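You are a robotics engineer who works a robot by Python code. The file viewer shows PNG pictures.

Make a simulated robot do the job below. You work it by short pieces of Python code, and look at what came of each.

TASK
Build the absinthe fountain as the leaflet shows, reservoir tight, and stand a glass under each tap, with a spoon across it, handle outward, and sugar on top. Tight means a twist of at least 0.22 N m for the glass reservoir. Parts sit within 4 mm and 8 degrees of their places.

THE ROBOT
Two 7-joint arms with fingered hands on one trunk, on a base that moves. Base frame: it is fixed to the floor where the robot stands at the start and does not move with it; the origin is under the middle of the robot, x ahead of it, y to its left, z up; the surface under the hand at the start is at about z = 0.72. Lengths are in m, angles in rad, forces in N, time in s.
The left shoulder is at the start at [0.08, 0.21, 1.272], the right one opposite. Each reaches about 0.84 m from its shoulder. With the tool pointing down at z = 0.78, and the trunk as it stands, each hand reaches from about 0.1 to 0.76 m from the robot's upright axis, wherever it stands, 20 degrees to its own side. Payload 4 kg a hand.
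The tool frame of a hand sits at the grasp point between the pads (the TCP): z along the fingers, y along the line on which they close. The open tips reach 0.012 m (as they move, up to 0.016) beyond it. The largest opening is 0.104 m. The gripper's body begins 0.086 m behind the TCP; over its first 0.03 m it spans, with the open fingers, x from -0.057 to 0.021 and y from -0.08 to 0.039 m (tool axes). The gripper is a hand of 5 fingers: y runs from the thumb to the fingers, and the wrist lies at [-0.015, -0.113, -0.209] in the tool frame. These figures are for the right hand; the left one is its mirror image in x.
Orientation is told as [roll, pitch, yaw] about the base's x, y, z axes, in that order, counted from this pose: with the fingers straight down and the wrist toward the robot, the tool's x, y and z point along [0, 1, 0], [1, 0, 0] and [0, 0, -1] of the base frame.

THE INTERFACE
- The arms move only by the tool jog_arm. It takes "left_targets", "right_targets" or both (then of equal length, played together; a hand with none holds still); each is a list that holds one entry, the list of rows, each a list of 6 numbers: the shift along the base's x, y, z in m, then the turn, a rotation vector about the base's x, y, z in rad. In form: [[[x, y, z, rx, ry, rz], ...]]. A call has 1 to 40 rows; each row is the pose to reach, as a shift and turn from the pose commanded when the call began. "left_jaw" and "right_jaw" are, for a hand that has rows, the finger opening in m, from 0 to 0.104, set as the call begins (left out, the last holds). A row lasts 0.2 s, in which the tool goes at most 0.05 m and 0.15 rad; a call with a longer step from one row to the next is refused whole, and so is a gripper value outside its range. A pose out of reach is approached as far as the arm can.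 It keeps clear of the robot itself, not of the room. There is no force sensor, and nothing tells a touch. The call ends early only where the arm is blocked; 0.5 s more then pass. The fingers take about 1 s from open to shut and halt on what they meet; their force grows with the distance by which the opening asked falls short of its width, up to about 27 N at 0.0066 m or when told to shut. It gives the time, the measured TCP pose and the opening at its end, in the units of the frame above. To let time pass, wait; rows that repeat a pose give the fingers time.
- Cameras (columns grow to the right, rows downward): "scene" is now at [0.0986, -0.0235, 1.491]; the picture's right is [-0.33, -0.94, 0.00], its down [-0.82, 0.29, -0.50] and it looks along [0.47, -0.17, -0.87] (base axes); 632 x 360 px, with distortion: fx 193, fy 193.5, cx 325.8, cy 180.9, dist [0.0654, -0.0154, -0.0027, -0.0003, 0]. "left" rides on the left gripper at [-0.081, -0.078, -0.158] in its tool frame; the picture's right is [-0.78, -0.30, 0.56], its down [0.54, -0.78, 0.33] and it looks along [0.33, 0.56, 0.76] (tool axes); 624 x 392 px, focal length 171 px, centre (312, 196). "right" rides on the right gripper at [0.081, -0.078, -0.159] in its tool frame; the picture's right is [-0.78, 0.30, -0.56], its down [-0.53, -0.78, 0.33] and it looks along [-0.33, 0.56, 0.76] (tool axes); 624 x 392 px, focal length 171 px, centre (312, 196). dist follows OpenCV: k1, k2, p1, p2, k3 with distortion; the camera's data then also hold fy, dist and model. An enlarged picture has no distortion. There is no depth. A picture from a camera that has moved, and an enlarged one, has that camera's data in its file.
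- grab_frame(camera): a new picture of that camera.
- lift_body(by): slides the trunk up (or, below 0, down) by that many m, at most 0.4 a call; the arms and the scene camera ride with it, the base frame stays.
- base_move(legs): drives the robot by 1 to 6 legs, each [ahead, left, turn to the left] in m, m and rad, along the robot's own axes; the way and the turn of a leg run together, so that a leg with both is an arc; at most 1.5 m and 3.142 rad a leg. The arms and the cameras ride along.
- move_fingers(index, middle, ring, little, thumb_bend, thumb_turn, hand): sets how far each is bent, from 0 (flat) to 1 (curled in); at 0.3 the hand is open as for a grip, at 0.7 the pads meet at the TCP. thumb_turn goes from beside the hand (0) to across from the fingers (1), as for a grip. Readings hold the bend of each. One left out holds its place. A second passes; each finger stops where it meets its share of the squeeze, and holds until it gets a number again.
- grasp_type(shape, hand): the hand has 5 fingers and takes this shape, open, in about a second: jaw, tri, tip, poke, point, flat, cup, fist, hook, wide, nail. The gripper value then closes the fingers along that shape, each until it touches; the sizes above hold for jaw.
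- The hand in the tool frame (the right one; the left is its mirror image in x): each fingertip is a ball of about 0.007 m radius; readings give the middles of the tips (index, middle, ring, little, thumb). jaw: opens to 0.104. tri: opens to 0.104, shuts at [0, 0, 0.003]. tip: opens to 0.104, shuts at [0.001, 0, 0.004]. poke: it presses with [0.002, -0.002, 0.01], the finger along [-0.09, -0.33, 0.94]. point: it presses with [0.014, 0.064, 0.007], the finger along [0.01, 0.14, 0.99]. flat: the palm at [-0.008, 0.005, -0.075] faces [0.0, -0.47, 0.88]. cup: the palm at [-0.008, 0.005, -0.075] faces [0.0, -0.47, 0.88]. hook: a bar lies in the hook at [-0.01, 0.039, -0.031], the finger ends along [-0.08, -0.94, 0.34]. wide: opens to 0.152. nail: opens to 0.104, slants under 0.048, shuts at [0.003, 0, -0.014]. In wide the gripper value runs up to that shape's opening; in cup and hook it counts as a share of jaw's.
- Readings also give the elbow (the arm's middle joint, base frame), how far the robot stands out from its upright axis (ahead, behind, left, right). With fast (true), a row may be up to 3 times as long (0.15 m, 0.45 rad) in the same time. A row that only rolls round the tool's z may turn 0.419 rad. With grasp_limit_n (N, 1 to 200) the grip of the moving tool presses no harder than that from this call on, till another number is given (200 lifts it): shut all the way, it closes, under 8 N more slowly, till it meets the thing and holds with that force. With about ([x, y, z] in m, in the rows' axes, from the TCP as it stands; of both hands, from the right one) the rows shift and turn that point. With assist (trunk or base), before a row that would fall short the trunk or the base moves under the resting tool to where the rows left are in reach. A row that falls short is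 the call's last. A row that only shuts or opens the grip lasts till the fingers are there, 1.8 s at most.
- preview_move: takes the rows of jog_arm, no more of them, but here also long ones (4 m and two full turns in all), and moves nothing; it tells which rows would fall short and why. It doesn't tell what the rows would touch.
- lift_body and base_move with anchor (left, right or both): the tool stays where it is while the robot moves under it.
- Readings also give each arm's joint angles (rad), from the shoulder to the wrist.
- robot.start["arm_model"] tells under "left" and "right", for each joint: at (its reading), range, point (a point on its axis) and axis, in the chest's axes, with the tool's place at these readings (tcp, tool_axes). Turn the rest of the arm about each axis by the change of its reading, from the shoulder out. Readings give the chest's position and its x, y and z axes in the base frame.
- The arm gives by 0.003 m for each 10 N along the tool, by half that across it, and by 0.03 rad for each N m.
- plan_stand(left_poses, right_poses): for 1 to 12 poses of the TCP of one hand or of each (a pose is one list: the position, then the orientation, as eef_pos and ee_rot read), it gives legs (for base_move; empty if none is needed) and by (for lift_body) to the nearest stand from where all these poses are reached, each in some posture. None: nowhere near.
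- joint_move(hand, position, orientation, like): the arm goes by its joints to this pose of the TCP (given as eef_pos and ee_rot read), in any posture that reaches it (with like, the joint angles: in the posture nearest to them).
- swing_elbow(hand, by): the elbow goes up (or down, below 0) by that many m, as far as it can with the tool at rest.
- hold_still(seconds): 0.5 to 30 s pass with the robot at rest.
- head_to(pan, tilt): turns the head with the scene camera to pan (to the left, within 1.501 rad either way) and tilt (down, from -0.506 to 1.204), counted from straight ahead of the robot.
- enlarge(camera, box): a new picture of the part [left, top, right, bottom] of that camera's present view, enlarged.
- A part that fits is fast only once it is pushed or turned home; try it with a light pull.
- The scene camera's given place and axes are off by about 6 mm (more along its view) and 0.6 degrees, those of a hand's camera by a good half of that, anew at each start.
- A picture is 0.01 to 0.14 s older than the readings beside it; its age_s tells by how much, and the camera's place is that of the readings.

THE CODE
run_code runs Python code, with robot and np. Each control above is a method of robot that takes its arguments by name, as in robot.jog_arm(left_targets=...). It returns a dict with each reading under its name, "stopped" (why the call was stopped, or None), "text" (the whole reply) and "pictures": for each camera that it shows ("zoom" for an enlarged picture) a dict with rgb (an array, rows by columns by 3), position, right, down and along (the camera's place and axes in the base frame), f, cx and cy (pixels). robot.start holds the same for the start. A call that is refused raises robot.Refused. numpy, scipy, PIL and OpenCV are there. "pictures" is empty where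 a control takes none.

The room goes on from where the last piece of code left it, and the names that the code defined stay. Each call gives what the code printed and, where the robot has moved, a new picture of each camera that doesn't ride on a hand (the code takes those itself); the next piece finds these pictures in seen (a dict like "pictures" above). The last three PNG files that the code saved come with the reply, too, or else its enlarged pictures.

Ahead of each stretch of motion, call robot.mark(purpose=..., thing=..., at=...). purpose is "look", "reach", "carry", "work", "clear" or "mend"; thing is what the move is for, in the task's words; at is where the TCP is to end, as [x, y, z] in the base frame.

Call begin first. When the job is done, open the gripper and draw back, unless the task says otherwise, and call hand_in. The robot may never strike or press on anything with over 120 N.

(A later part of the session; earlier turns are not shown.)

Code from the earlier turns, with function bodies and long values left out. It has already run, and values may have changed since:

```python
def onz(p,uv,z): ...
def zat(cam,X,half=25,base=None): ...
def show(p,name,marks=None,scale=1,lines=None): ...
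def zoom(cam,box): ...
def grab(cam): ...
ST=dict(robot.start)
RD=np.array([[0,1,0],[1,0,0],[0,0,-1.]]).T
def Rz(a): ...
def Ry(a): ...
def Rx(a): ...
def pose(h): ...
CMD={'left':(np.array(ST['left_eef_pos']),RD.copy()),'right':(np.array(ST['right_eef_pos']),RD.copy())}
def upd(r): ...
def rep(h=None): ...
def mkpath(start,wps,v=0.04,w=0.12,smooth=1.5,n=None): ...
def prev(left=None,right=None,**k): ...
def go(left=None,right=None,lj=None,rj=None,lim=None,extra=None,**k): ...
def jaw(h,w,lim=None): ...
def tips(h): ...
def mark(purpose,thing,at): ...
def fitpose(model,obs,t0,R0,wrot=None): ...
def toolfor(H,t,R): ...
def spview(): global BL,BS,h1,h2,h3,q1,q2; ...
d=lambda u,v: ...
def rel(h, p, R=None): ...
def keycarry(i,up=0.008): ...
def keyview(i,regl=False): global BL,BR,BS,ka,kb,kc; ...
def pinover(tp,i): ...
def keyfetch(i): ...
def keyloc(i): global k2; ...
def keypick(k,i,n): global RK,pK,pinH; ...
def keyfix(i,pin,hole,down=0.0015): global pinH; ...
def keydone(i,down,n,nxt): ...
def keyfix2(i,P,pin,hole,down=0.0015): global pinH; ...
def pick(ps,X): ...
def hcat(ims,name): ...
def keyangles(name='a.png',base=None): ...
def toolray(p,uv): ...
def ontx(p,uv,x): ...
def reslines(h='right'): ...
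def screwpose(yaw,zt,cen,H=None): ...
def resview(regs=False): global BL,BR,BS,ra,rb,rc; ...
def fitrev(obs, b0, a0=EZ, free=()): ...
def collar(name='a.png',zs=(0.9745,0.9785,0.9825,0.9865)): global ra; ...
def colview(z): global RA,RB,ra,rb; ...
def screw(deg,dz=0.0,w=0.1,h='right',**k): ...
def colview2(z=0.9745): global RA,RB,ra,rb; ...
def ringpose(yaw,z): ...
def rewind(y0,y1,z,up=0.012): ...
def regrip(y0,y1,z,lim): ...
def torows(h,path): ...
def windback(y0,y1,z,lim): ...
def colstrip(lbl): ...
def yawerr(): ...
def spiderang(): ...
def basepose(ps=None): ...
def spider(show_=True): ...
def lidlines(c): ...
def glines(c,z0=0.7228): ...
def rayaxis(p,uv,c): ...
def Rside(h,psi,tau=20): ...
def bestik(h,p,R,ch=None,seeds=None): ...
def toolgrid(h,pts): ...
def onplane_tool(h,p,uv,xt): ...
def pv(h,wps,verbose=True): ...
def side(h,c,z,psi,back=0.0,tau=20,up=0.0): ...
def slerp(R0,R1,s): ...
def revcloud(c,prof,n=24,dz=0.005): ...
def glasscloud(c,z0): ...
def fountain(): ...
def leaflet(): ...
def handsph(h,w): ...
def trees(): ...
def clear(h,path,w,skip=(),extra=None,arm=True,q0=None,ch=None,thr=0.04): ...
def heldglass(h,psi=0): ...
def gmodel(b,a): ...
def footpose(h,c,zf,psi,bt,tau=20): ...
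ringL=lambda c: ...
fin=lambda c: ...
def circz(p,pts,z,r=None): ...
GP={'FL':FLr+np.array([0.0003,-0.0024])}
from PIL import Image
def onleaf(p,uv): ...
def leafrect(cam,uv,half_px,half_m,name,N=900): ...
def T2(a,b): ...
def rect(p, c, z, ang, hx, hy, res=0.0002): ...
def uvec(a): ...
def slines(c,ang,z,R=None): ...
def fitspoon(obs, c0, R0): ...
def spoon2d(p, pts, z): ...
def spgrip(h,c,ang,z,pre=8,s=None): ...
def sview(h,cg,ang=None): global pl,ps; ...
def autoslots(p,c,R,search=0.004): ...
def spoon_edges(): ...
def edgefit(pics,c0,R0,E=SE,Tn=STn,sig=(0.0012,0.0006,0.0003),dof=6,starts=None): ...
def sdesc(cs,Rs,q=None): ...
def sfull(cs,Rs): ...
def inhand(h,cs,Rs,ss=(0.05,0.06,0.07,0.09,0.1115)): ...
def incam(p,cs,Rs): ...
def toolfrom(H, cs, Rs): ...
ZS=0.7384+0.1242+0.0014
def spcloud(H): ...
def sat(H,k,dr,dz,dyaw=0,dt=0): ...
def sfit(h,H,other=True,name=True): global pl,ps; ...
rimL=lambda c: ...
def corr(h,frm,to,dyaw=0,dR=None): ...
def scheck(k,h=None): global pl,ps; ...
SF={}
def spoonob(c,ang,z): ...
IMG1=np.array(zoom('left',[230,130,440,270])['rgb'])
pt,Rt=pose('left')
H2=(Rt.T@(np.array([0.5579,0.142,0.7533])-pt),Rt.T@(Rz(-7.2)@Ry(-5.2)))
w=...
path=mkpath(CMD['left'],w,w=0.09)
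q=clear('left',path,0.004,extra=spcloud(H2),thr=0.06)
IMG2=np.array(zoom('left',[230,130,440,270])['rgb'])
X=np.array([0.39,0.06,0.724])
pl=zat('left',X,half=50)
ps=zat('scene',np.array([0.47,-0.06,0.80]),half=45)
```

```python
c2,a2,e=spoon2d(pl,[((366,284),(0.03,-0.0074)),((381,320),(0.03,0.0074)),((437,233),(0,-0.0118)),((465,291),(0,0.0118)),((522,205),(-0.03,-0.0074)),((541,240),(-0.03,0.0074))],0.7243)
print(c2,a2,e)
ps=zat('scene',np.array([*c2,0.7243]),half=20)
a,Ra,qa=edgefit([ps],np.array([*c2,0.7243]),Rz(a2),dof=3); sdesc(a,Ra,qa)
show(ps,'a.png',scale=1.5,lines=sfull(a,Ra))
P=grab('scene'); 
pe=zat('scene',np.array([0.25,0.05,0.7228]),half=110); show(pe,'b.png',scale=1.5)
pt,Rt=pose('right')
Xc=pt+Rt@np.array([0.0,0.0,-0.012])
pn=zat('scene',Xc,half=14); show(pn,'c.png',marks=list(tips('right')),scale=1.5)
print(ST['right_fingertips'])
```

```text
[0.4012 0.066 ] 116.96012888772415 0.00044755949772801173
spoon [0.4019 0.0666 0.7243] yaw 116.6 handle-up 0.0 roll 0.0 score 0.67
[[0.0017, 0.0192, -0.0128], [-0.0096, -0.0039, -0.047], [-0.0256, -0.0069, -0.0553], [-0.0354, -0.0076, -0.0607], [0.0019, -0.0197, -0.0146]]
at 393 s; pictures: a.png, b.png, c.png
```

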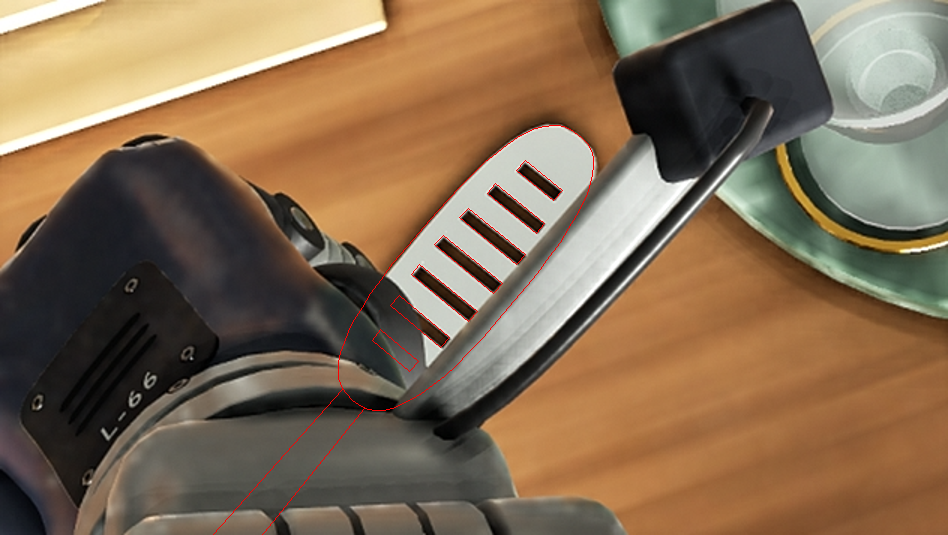

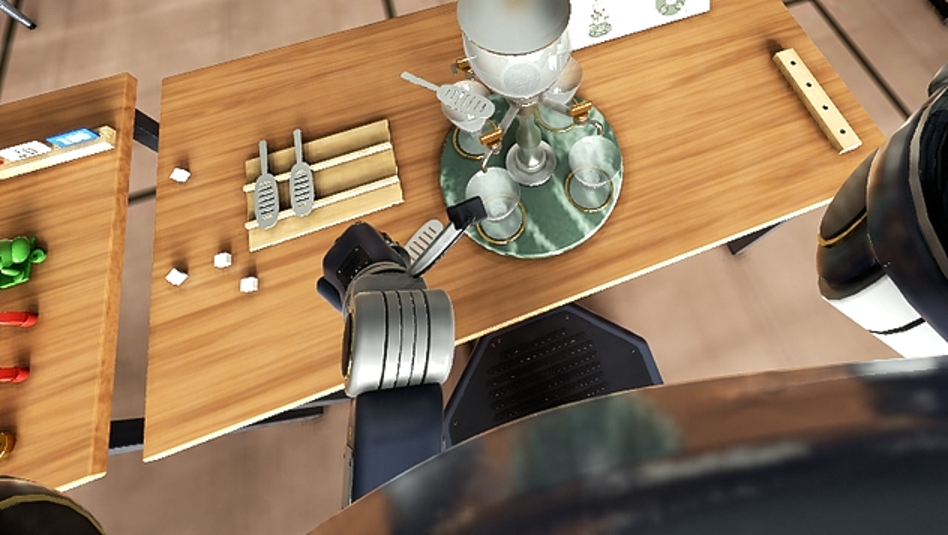

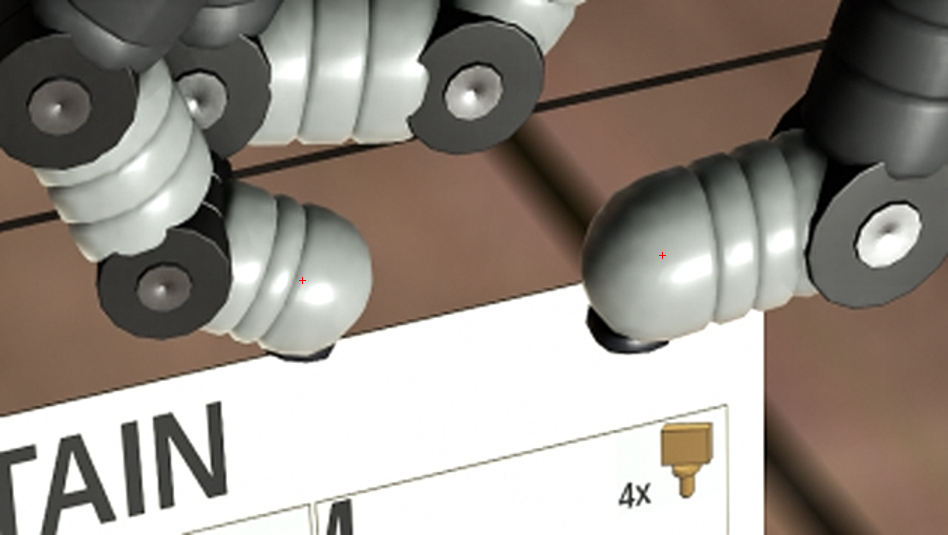

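```python
for nm,uv,x in (('mid DIP',(474,91),-0.0096+0.0065),('mid PIP',(197,98),-0.0096+0.007),('idx DIP',(164,288),0.0017+0.0065),('idx PIP',(59,106),0.0017+0.007),('th IP',(888,235),0.0019+0.008),('idx ball',(302,281),0.0017),('idx front',(372,272),0.0017),('idx nail',(332,352),0.0017),('th front',(583,265),0.0019),('th nail',(590,335),0.0019),('mid DIP bottom',(465,153),-0.0096+0.0065)):
    print(nm,np.round(onplane_tool('right',pn,d(*uv),x)*1000,1))
E=np.array([onz(pe,d(*uv),0.7228)[:2] for uv in ((143,459),(300,398),(560,300),(700,245),(850,198))])
print(E); print(E@uvec(-7.8))
F=np.array([onz(pe,d(*uv),0.7228)[:2] for uv in ((163,79),(300,44),(440,8))]); print(F,F@uvec(-7.8))
```

```text
mid DIP [ -3.1   3.4 -30.4]
mid PIP [ -2.6  32.8 -30.8]
idx DIP [  8.2  35.7 -16.8]
idx PIP [  8.7  49.4 -37.2]
th IP [  9.9 -40.5 -21.4]
idx ball [  1.7  19.2 -12.8]
idx front [  1.7  11.7 -13.6]
idx nail [ 1.7 14.4 -4.3]
th front [  1.9 -11.2 -13.8]
th nail [  1.9 -14.   -5.5]
mid DIP bottom [ -3.1   2.9 -23.6]
[[ 0.3103  0.4732]
 [ 0.2849  0.2784]
 [ 0.2328 -0.0911]
 [ 0.2034 -0.3212]
 [ 0.153  -0.5823]]
[0.2432 0.2445 0.243  0.2451 0.2306]
[[ 0.9148  0.3877]
 [ 0.8775  0.1415]
 [ 0.8365 -0.1329]] [0.8538 0.8502 0.8468]
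at 393 s; pictures: none, as the robot has not moved
```

```python
c2,a2=np.array([0.4016,0.0663]),116.8
def nailgrip(h,c,ang,z,s):
    R=Rz(ang-90 if h=='left' else ang+90)@RD
    off=np.array([-0.002 if h=='left' else 0.002,0,0])
    return (np.array([*(c+s*uvec(ang)),z])-R@off,R)
w=[nailgrip('left',c2,a2,0.80,0.06),nailgrip('left',c2,a2,0.74,0.058)+(0.02,),nailgrip('left',c2,a2,0.7245,0.058)+(0.008,)]
_=clear('left',mkpath(CMD['left'],w+[nailgrip('left',c2,a2,0.7175,0.058)]),0.03,thr=0.06)
_=prev(left=w+[nailgrip('left',c2,a2,0.7175,0.058)])
```

```text
left 10 rows: {'fountain': (48, 'cam', 4), 'gC': (20, 'cam', 9), 'table': (-17, 'tip', 9)}
10 rows: every row is in reach
left fingertips at the last pose, as now bent (base frame): [[0.38, 0.114, 0.714], [0.372, 0.129, 0.715], [0.358, 0.14, 0.783], [0.353, 0.149, 0.788], [0.371, 0.118, 0.716]]
at 393 s; pictures: scene
```

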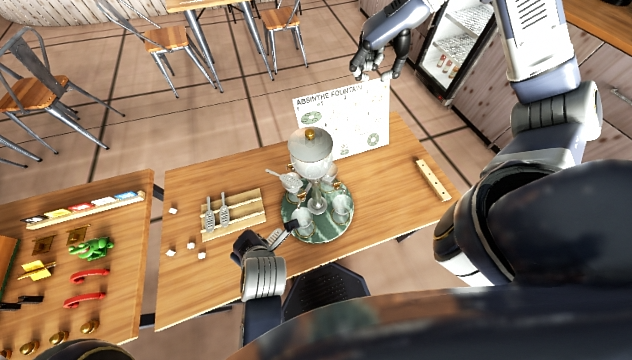

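```python
mark('mend','spoon',list(nailgrip('left',c2,a2,0.718,0.058)[0]))
r=robot.grasp_type(shape='nail',hand='left'); upd(r)
r=go(left=[nailgrip('left',c2,a2,0.80,0.06)+(0.025,),nailgrip('left',c2,a2,0.742,0.058)+(0.015,)],lj=0.021)
rep('left'); print(ST['left_fingertips'],ST['left_elbow'])
pt,Rt=pose('left')
pl=zat('left',np.array([*(c2+0.04*uvec(a2)),0.73]),half=65)
a,Ra,qa=edgefit([pl],np.array([*c2,0.7243]),Rz(a2),dof=3); sdesc(a,Ra,qa); inhand('left',a,Ra)
show(pl,'b.png',scale=1.5,lines=slines(c2,a2,0.7243),marks=list(tips('left')))
```

```text
left [0.3769 0.1207 0.7409] [-0.3  0.1 27. ] w 0.0207 err mm [ 2.4  0.8 -1.1] deg [-0.36 -0.05  0.19] q [0.396, -0.571, -0.513, 1.754, -0.857, -0.834, 1.049]
t 396.6 stopped None chest [0.0512, -0.0049, 1.2696] [0.0496, -0.0037, -0.133]
[[-0.003, 0.0181, -0.0128], [0.0083, -0.0032, -0.0467], [0.0253, -0.0075, -0.0548], [0.0368, -0.0086, -0.0627], [-0.0014, -0.0194, -0.0146]] [-0.015, 0.1583, 1.0268]
spoon [0.3998 0.0655 0.7243] yaw 117.2 handle-up 0.0 roll 0.0 score 0.84
0.050:[-9.5, -4.8, 17.4]; 0.060:[0.5, -4.8, 17.3]; 0.070:[10.5, -4.9, 17.2]; 0.090:[30.5, -5.0, 17.1]; 0.112:[52.0, -5.0, 17.0]
at 397 s; pictures: scene, b.png
```

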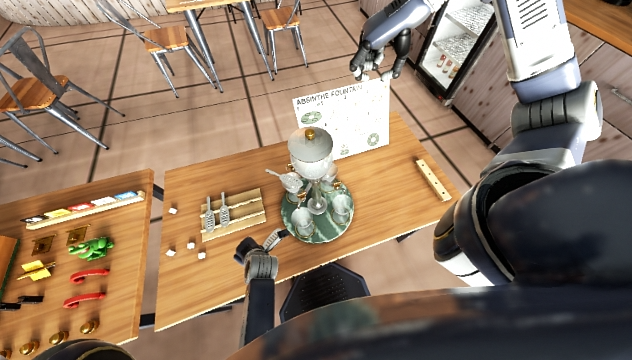

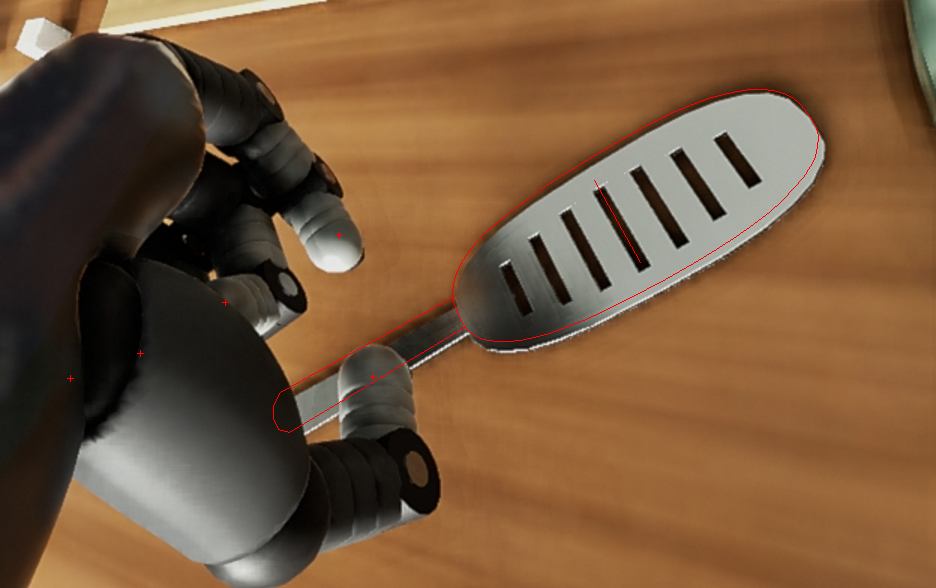

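```python
g,Rg=nailgrip('left',c2-0.003*uvec(26.8),a2,0.7175,0.058)
r=go(left=[(g+[0,0,0.008],Rg,0.008),(g,Rg,0.003)])
rep('left'); print(ST['left_fingertips'])
pl=zat('left',np.array([*(c2+0.05*uvec(a2)),0.727]),half=40)
a,Ra,qa=edgefit([pl],np.array([*c2,0.7243]),Rz(a2),dof=3); sdesc(a,Ra,qa); inhand('left',a,Ra)
show(pl,'b.png',scale=1.5,marks=list(tips('left')))
```

```text
left [0.3712 0.1176 0.7178] [-0.3  0.1 26.9] w 0.0207 err mm [-0.7 -0.9  0.3] deg [-0.36 -0.05  0.07] q [0.405, -0.56, -0.511, 1.665, -0.908, -0.778, 1.122]
t 398.4 stopped None chest [0.0513, -0.0049, 1.2695] [0.0496, -0.0037, -0.133]
[[-0.003, 0.0181, -0.0128], [0.0083, -0.0032, -0.0467], [0.0253, -0.0075, -0.0548], [0.0368, -0.0086, -0.0627], [-0.0014, -0.0194, -0.0146]]
spoon [0.4009 0.066  0.7243] yaw 117.2 handle-up 0.0 roll 0.0 score 0.62
0.050:[-9.5, 2.8, -5.7]; 0.060:[0.5, 2.8, -5.8]; 0.070:[10.5, 2.7, -5.9]; 0.090:[30.5, 2.6, -6.0]; 0.112:[52.0, 2.5, -6.1]
at 398 s; pictures: scene, b.png
```

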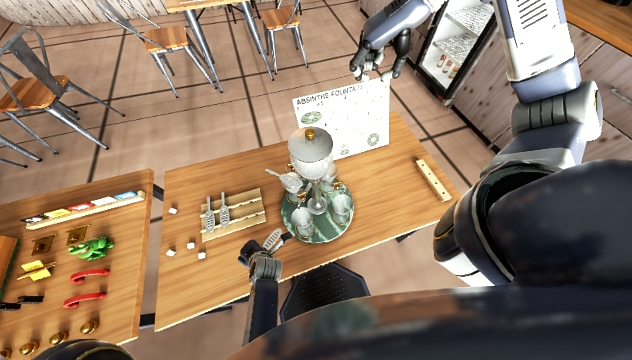

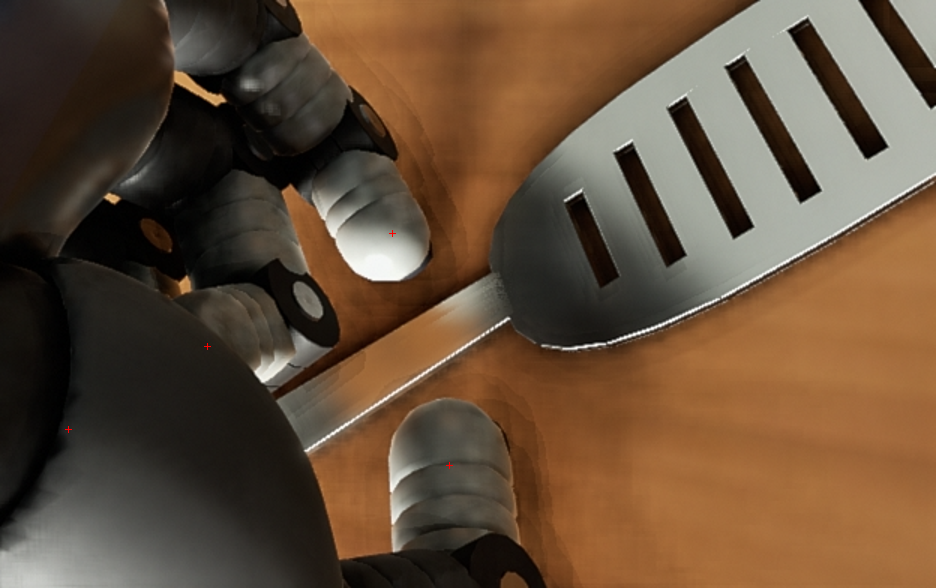

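```python
g=g+np.array([0.0005,0.0003,-0.002])
r=go(left=[(g,Rg,0.002)])
rep('left'); print(ST['left_fingertips'])
r=jaw('left',0.0,lim=5)
rep('left'); print(ST['left_fingertips'])
pl=zat('left',np.array([*(c2+0.05*uvec(a2)),0.727]),half=40)
show(pl,'b.png',scale=1.5,marks=list(tips('left')))
```

```text
left [0.3716 0.1176 0.715 ] [-0.3  0.1 26.9] w 0.0207 err mm [-0.8 -1.2 -0.5] deg [-0.36 -0.05  0.07] q [0.405, -0.557, -0.508, 1.658, -0.908, -0.773, 1.124]
t 399.1 stopped None chest [0.0513, -0.0049, 1.2695] [0.0496, -0.0037, -0.133]
[[-0.003, 0.0181, -0.0128], [0.0083, -0.0032, -0.0467], [0.0253, -0.0075, -0.0548], [0.0368, -0.0086, -0.0627], [-0.0014, -0.0194, -0.0146]]
left [0.3715 0.1176 0.715 ] [-0.3  0.1 26.9] w 0.0002 err mm [-0.9 -1.2 -0.5] deg [-0.36 -0.05  0.07] q [0.405, -0.557, -0.508, 1.658, -0.908, -0.773, 1.126]
t 400.6 stopped None chest [0.0513, -0.0049, 1.2695] [0.0496, -0.0037, -0.133]
[[-0.0041, 0.0042, -0.0126], [0.0083, -0.0032, -0.0467], [0.0253, -0.0075, -0.0548], [0.0368, -0.0086, -0.0627], [-0.0018, -0.0069, -0.0153]]
at 401 s; pictures: scene, b.png
```

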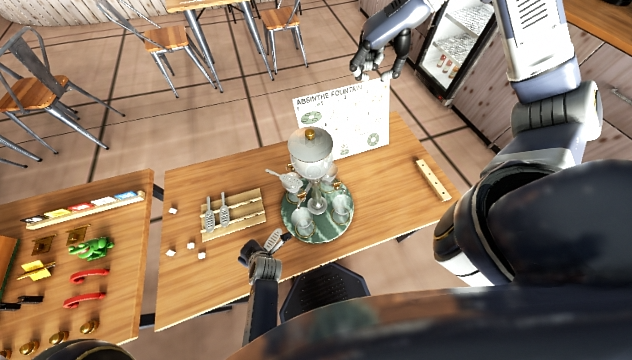

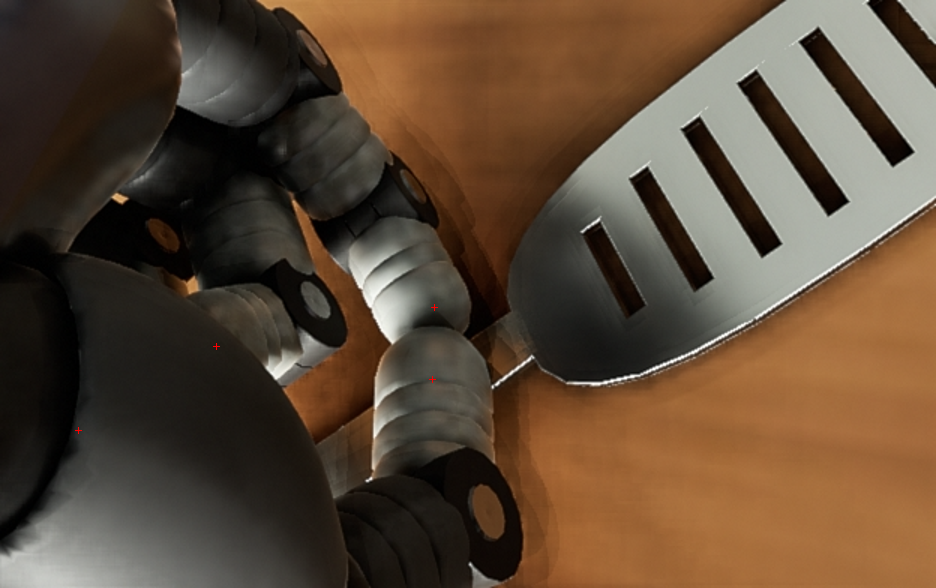

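```python
IMG0=np.array(zoom('left',[230,130,440,270])['rgb'])
r=go(left=[(g+[0,0,0.014],Rg,0.005)])
rep('left'); print(ST['left_fingertips'])
IMG1=np.array(zoom('left',[230,130,440,270])['rgb'])
Image.fromarray(np.hstack([IMG0,IMG1]).astype(np.uint8)).save('c.png')
pl=zat('left',np.array([*(c2+0.04*uvec(a2)),0.732]),half=65)
show(pl,'b.png',scale=1.5,marks=list(tips('left')))
```

```text
left [0.3718 0.1178 0.7297] [-0.3  0.1 26.9] w 0.0002 err mm [-0.6 -1.   0.2] deg [-0.36 -0.05  0.07] q [0.4, -0.571, -0.511, 1.709, -0.887, -0.803, 1.091]
t 402.0 stopped None chest [0.0513, -0.0049, 1.2695] [0.0496, -0.0037, -0.133]
[[-0.0036, 0.0035, -0.0138], [0.0073, -0.0034, -0.0569], [0.0252, -0.0056, -0.0641], [0.0369, -0.0056, -0.0688], [-0.0032, -0.0074, -0.0163]]
at 402 s; pictures: scene, c.png, b.png
```

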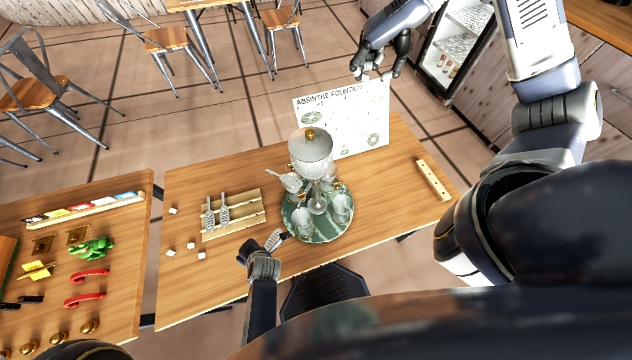

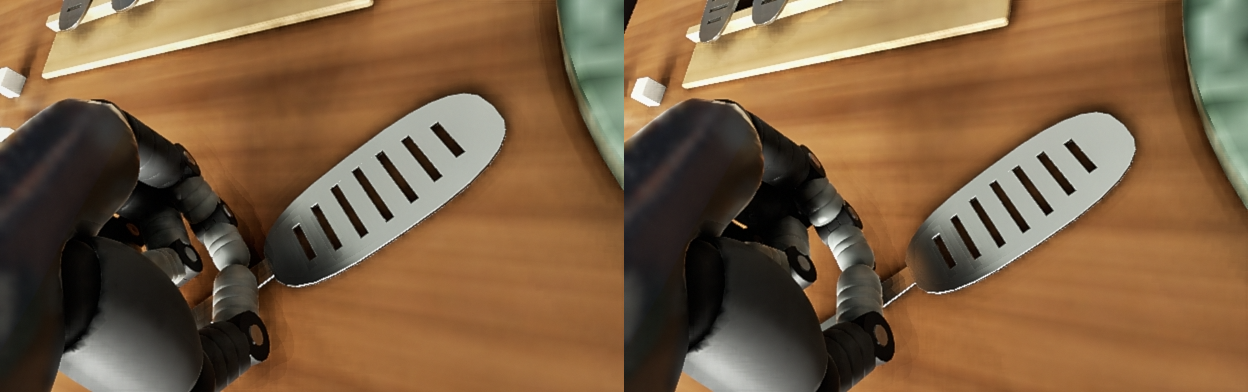

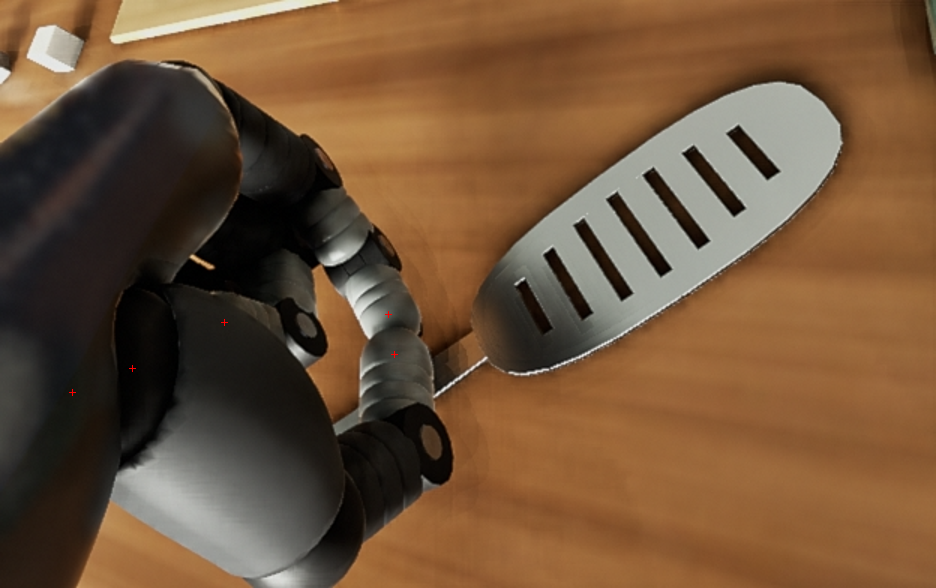

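```python
CAMT={'left':(np.array([-0.081,-0.078,-0.158]),np.array([[-0.78,-0.30,0.56],[0.54,-0.78,0.33],[0.33,0.56,0.76]]).T)}
# camera pose in the tool frame as my calibrated pictures have it (one reading)
pt,Rt=pose('left')
pz=zoom('left',[230,130,440,270])
Rc=np.column_stack([pz['right'],pz['down'],pz['along']])
print(np.round(Rt.T@(np.array(pz['position'])-pt),4)); print(np.round(Rt.T@Rc,4))
a,Ra,qa=edgefit([pl],np.array([*(c2-0.003*uvec(27)),0.7243]),Rz(a2+4),dof=3,starts=[(0,0,0),(2,2,2),(-2,-2,-2),(2,1,-3),(-2,-1,3)]); sdesc(a,Ra,qa)
a6,Ra6,q6=edgefit([pz],a,Ra); sdesc(a6,Ra6,q6); inhand('left',a6,Ra6)
p0_=dict(pz); p0_['rgb']=IMG0
b6,Rb6,q6=edgefit([p0_],a6+[0,0,0.0147],Ra6); sdesc(b6,Rb6,q6); inhand('left',b6,Rb6)
show(p0_,'a.png',scale=1.5,lines=sfull(b6,Rb6),marks=list(tips('left')))
show(pz,'b.png',scale=1.5,lines=sfull(a6,Ra6),marks=list(tips('left')))
```

```text
[-0.0835 -0.079  -0.1569]
[[-0.777   0.534   0.3333]
 [-0.293  -0.7754  0.5594]
 [ 0.5572  0.337   0.7589]]
Traceback (most recent call last):
  File "code185", line 50, in edgefit
    best=min((minimize(cost,s_,method='Powell',options=dict(xtol=1e-2,ftol=1e-4,direc=np.eye(len(y0))*0.5),bounds=[(v-6,v+6) for v in s_]) if False else minimize(cost,s_,method='Nelder-Mead',options=dict(initial_simplex=np.vstack([s_,s_+np.eye(len(y0))*(1.5 if si==0 else 0.4)]),xatol=0.02,fatol=1e-4,maxfev=900)) for s_ in S),key=lambda r_:r_.fun)
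  File "code185", line 50, in <genexpr>
    best=min((minimize(cost,s_,method='Powell',options=dict(xtol=1e-2,ftol=1e-4,direc=np.eye(len(y0))*0.5),bounds=[(v-6,v+6) for v in s_]) if False else minimize(cost,s_,method='Nelder-Mead',options=dict(initial_simplex=np.vstack([s_,s_+np.eye(len(y0))*(1.5 if si==0 else 0.4)]),xatol=0.02,fatol=1e-4,maxfev=900)) for s_ in S),key=lambda r_:r_.fun)
                                                                                                                                                         ~~~~~~~~^^^^^^^^^^^^^^^^^^^^^^^^^^^^^^^^^^^^^^^^^^^^^^^^^^^^^^^^^^^^^^^^^^^^^^^^^^^^^^^^^^^^^^^^^^^^^^^^^^^^^^^^^^^^^^^^^^^^^^^^^^^^^^^^^^^^^^^^^^^^^^^^^^^^^^^^
  File "code185", line 41, in cost
    u=np.array(proj(p,X));
               ~~~~^^^^^
  File "code6", line 14, in proj
    c=(X.reshape(-1,3)-p['position'])@Rc(p).T
                                      ~~^^^
TypeError: 'numpy.ndarray' object is not callable
at 402 s; pictures: 1367_zoom.png
```

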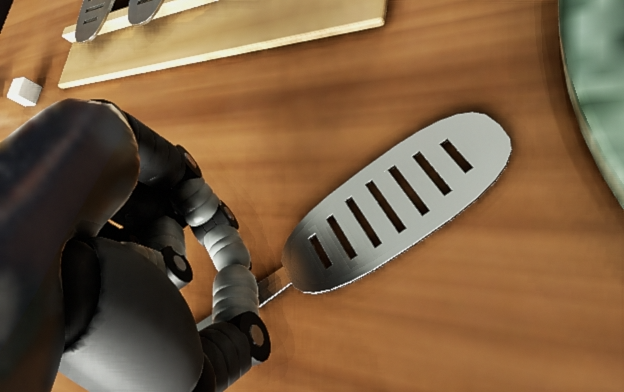

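```python
def Rc(p): return np.array([p['right'],p['down'],p['along']],float)
a,Ra,qa=edgefit([pl],np.array([*(c2-0.003*uvec(27)),0.7243]),Rz(a2+4),dof=3,starts=[(0,0,0),(2,2,2),(-2,-2,-2),(2,1,-3),(-2,-1,3)]); sdesc(a,Ra,qa)
a6,Ra6,q6=edgefit([pz],a,Ra); sdesc(a6,Ra6,q6); inhand('left',a6,Ra6)
p0_=dict(pz); p0_['rgb']=IMG0
b6,Rb6,q6=edgefit([p0_],a6+[0,0,0.0147],Ra6); sdesc(b6,Rb6,q6); inhand('left',b6,Rb6)
show(p0_,'a.png',scale=1.5,lines=sfull(b6,Rb6),marks=list(tips('left')))
show(pz,'b.png',scale=1.5,lines=sfull(a6,Ra6),marks=list(tips('left')))
```

```text
spoon [0.3974 0.0633 0.7243] yaw 121.9 handle-up 0.0 roll 0.0 score 0.83
spoon [0.3976 0.0636 0.7235] yaw 121.3 handle-up -1.0 roll -1.4 score 0.86
0.050:[-10.2, -5.3, 7.9]; 0.060:[-0.2, -6.1, 8.0]; 0.070:[9.8, -6.9, 8.2]; 0.090:[29.7, -8.4, 8.4]; 0.112:[51.2, -10.1, 8.7]
spoon [0.3978 0.0637 0.7368] yaw 120.9 handle-up -1.6 roll -1.4 score 0.85
0.050:[-10.2, -4.8, -4.9]; 0.060:[-0.3, -5.5, -4.7]; 0.070:[9.7, -6.2, -4.4]; 0.090:[29.6, -7.7, -4.0]; 0.112:[51.1, -9.2, -3.5]
at 402 s; pictures: a.png, b.png
```

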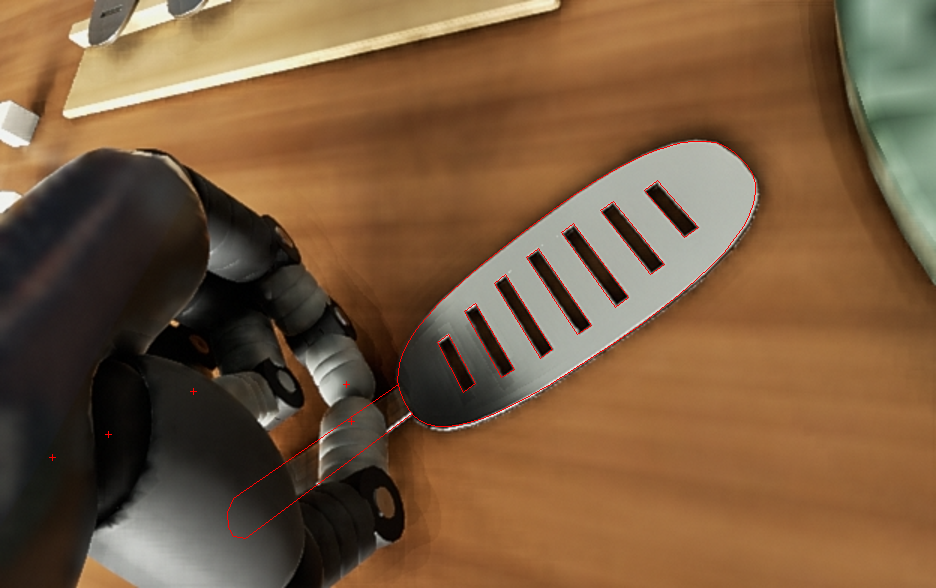

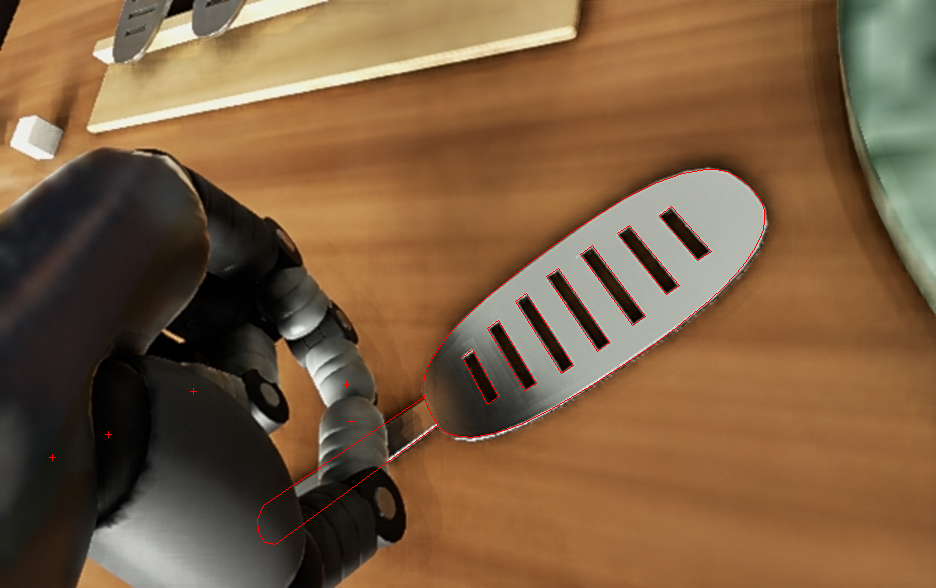

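```python
c2,a2=np.array([0.3984,0.0639]),121.5
def nailgrip2(h,c,ang,zs,s,roll=0,pinch=(0.0025,-0.001,-0.005)):
    R=Rz(ang-90 if h=='left' else ang+90)@RD@Rx(roll)
    off=np.array(pinch)*np.array([-1 if h=='left' else 1,1,1])
    return (np.array([*(c+s*uvec(ang)),zs])-R@off,R)
g,Rg=nailgrip2('left',c2,a2,0.7228-0.0028,0.058,roll=-5)
r=go(left=[(g+[0,0,0.012],Rg,0.004)],lj=0.02,lim=15)
rep('left'); print(ST['left_fingertips'])
r=go(left=[(g,Rg,0.003)])
rep('left'); print(ST['left_fingertips'])
pz=zoom('left',[230,130,440,270])
a6,Ra6,q6=edgefit([pz],np.array([*c2,0.7243]),Rz(a2)); sdesc(a6,Ra6,q6); inhand('left',a6,Ra6)
pl=zat('left',np.array([*(c2+0.05*uvec(a2)),0.727]),half=40)
show(pl,'b.png',scale=1.5,marks=list(tips('left')))
```

```text
left [0.3679 0.115  0.7281] [ 0.  -5.2 31.6] w 0.0197 err mm [-0.1 -1.2  1. ] deg [ 0.08 -0.13  0.13] q [0.443, -0.602, -0.588, 1.648, -1.152, -0.817, 1.363]
t 403.1 stopped None chest [0.0513, -0.0049, 1.2695] [0.0496, -0.0037, -0.133]
[[-0.0028, 0.0159, -0.0149], [0.0087, -0.0033, -0.049], [0.0244, -0.0073, -0.0545], [0.0354, -0.0084, -0.0636], [-0.0027, -0.0182, -0.015]]
left [0.3681 0.1161 0.7152] [ 0.  -5.  31.5] w 0.0202 err mm [ 0.1 -0.1  0.1] deg [ 0.02 -0.04  0.01] q [0.443, -0.586, -0.583, 1.6, -1.171, -0.798, 1.401]
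t 404.5 stopped None chest [0.0512, -0.0049, 1.2695] [0.0496, -0.0037, -0.133]
[[-0.0035, 0.0187, -0.014], [0.0094, -0.0046, -0.0467], [0.0244, -0.0073, -0.0545], [0.0361, -0.0081, -0.0622], [-0.0027, -0.0182, -0.015]]
spoon [0.3978 0.0649 0.7239] yaw 121.4 handle-up -0.8 roll -1.4 score 0.89
0.050:[-9.2, -0.7, -7.4]; 0.060:[0.8, -0.7, -7.2]; 0.070:[10.8, -0.7, -7.1]; 0.090:[30.8, -0.7, -6.8]; 0.112:[52.3, -0.7, -6.5]
at 405 s; pictures: scene, b.png
```

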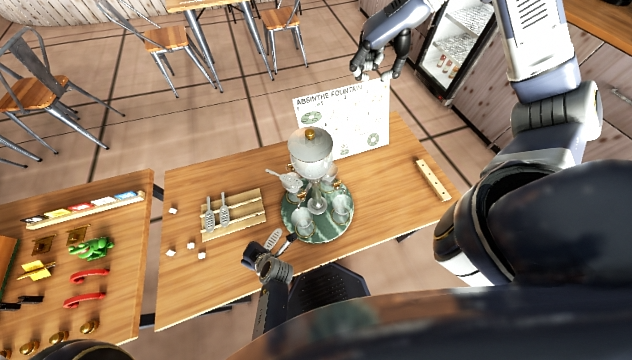

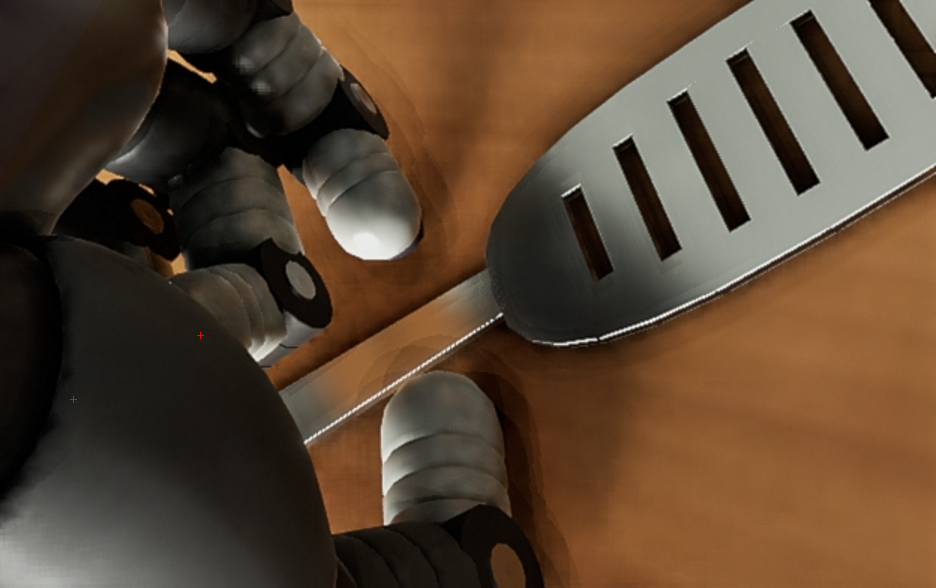

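```python
r=jaw('left',0.0,lim=15)
rep('left'); print(ST['left_fingertips'])
pz=zoom('left',[230,130,440,270]); IMG0=np.array(pz['rgb'])
a6,Ra6,q6=edgefit([pz],np.array([*c2,0.7243]),Rz(a2),starts=[(0,0,0,0,0,0),(2,1,0,0,0,2),(-2,-1,0,0,0,-2),(-2,-1,0,0,0,2),(2,1,0,0,0,-2)]); sdesc(a6,Ra6,q6); inhand('left',a6,Ra6)
pl=zat('left',np.array([*(c2+0.05*uvec(a2)),0.727]),half=40)
show(pl,'b.png',scale=1.5,marks=list(tips('left')))
```

```text
left [0.3681 0.1162 0.7153] [ 0.  -5.  31.5] w 0.0 err mm [ 0.1 -0.   0.2] deg [ 0.02 -0.04  0.01] q [0.443, -0.586, -0.583, 1.6, -1.169, -0.798, 1.401]
t 406.0 stopped None chest [0.0512, -0.0049, 1.2695] [0.0496, -0.0037, -0.133]
[[-0.0044, 0.0054, -0.013], [0.0086, -0.0029, -0.0474], [0.0244, -0.0073, -0.0545], [0.0361, -0.0081, -0.0622], [-0.0025, -0.0066, -0.0141]]
spoon [0.3979 0.0649 0.7236] yaw 121.3 handle-up -1.0 roll -1.8 score 0.86
0.050:[-9.3, -0.6, -6.8]; 0.060:[0.7, -0.5, -6.6]; 0.070:[10.7, -0.5, -6.4]; 0.090:[30.7, -0.5, -6.1]; 0.112:[52.2, -0.4, -5.7]
at 406 s; pictures: scene, b.png
```

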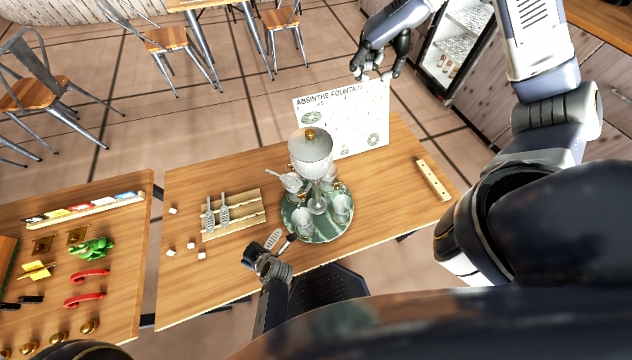

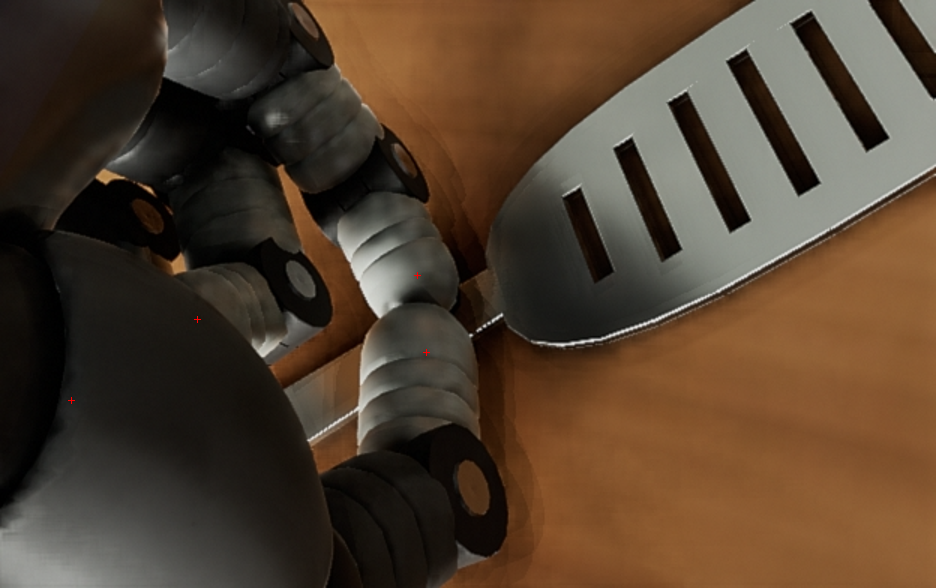

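```python
r=jaw('left',0.02)
g,Rg=nailgrip2('left',c2,a2,0.7228-0.0068,0.058,roll=-3)
r=go(left=[(g,Rg,0.002)])
rep('left'); print(ST['left_fingertips'])
pz=zoom('left',[230,130,440,270])
a6,Ra6,q6=edgefit([pz],np.array([*c2,0.7243]),Rz(a2)); sdesc(a6,Ra6,q6); inhand('left',a6,Ra6)
pl=zat('left',np.array([*(c2+0.05*uvec(a2)),0.727]),half=40)
show(pl,'b.png',scale=1.5,marks=list(tips('left')))
```

```text
left [0.3679 0.1147 0.7131] [-0.3 -3.3 31.5] w 0.0197 err mm [ 0.  -1.4  2. ] deg [-0.1  -0.38 -0.  ] q [0.449, -0.578, -0.574, 1.607, -1.101, -0.794, 1.344]
t 408.0 stopped None chest [0.0506, -0.0052, 1.2696] [0.0496, -0.0037, -0.133]
[[-0.0031, 0.0172, -0.0133], [0.0086, -0.0029, -0.0474], [0.0244, -0.0073, -0.0545], [0.0361, -0.0081, -0.0622], [-0.0021, -0.0185, -0.0152]]
spoon [0.3982 0.0641 0.7245] yaw 121.1 handle-up -1.2 roll -1.6 score 0.89
0.050:[-9.0, 0.4, -9.5]; 0.060:[1.0, 0.4, -9.4]; 0.070:[11.0, 0.5, -9.2]; 0.090:[31.0, 0.6, -8.8]; 0.112:[52.5, 0.8, -8.5]
at 408 s; pictures: scene, b.png
```

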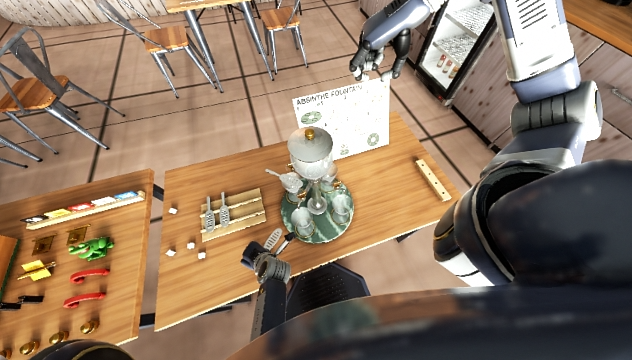

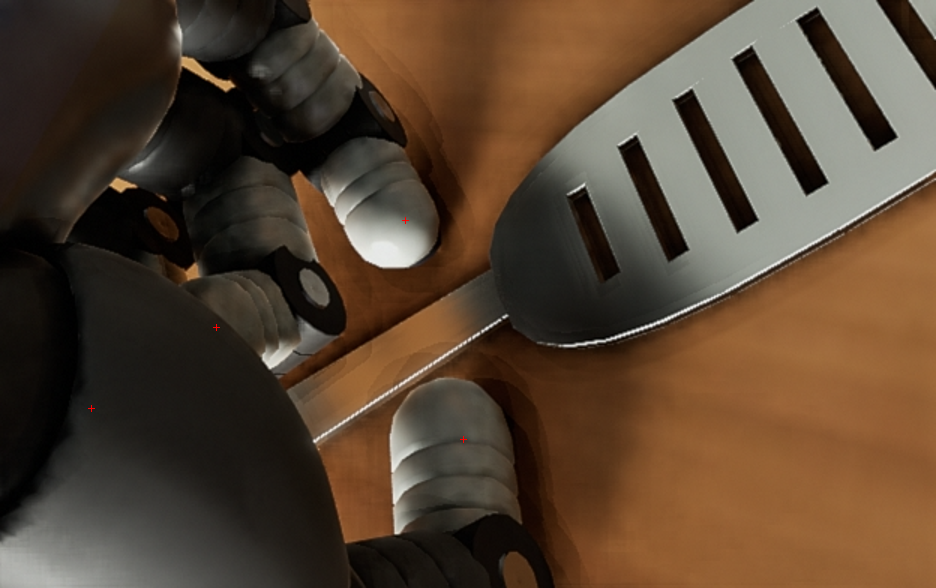

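```python
r=jaw('left',0.0,lim=5)
rep('left'); print(ST['left_fingertips'])
pz=zoom('left',[230,130,440,270]); IMG0=np.array(pz['rgb'])
a6,Ra6,q6=edgefit([pz],np.array([*c2,0.7243]),Rz(a2),starts=[(0,0,0,0,0,0),(2,1,0,0,0,2),(-2,-1,0,0,0,-2),(-2,-1,0,0,0,2),(2,1,0,0,0,-2)]); sdesc(a6,Ra6,q6); inhand('left',a6,Ra6)
pl=zat('left',np.array([*(c2+0.05*uvec(a2)),0.727]),half=40)
show(pl,'b.png',scale=1.5,marks=list(tips('left')))
```

```text
left [0.3689 0.1156 0.7137] [-0.4 -3.4 31.5] w 0.0049 err mm [ 1.  -0.5  2.6] deg [-0.14 -0.53 -0.07] q [0.449, -0.576, -0.572, 1.607, -1.103, -0.792, 1.346]
t 408.9 stopped None chest [0.051, -0.005, 1.2696] [0.0496, -0.0037, -0.133]
[[-0.0042, 0.0066, -0.0128], [0.0086, -0.0029, -0.0474], [0.0244, -0.0073, -0.0545], [0.0361, -0.0081, -0.0622], [-0.0028, -0.012, -0.0152]]
spoon [0.397  0.0644 0.7235] yaw 122.2 handle-up -0.9 roll -1.4 score 0.86
0.050:[-8.4, -2.9, -8.4]; 0.060:[1.6, -3.0, -8.3]; 0.070:[11.6, -3.2, -8.3]; 0.090:[31.6, -3.4, -8.1]; 0.112:[53.1, -3.7, -7.9]
at 409 s; pictures: scene, b.png
```

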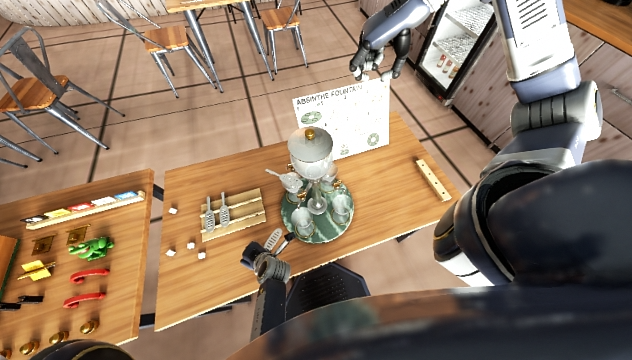

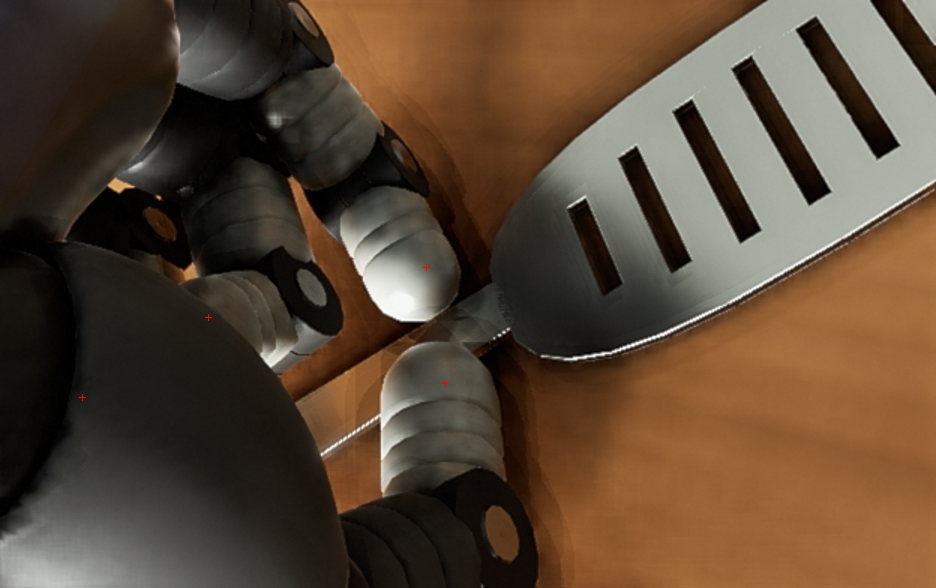

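```python
r=go(left=[(g+[0,0,0.022],Rg,0.007)])
rep('left'); print(ST['left_fingertips'])
pz=zoom('left',[230,130,440,270]); IMG1=np.array(pz['rgb'])
Image.fromarray(np.hstack([IMG0,IMG1]).astype(np.uint8)).save('c.png')
pl=zat('left',pose('left')[0]+[0,0,0.005],half=40)
show(pl,'b.png',scale=1.5,marks=list(tips('left')))
```

```text
left [0.3683 0.1152 0.7329] [ 0.2 -3.2 31.5] w 0.0034 err mm [ 0.4 -0.9 -0.2] deg [ 0.26 -0.09  0.02] q [0.447, -0.597, -0.59, 1.679, -1.075, -0.841, 1.285]
t 410.2 stopped None chest [0.0513, -0.005, 1.2695] [0.0496, -0.0037, -0.133]
[[-0.0042, 0.0066, -0.0128], [0.0091, -0.0028, -0.0558], [0.0253, -0.0063, -0.0628], [0.036, -0.0066, -0.0691], [-0.0028, -0.0117, -0.0151]]
at 410 s; pictures: scene, c.png, b.png
```

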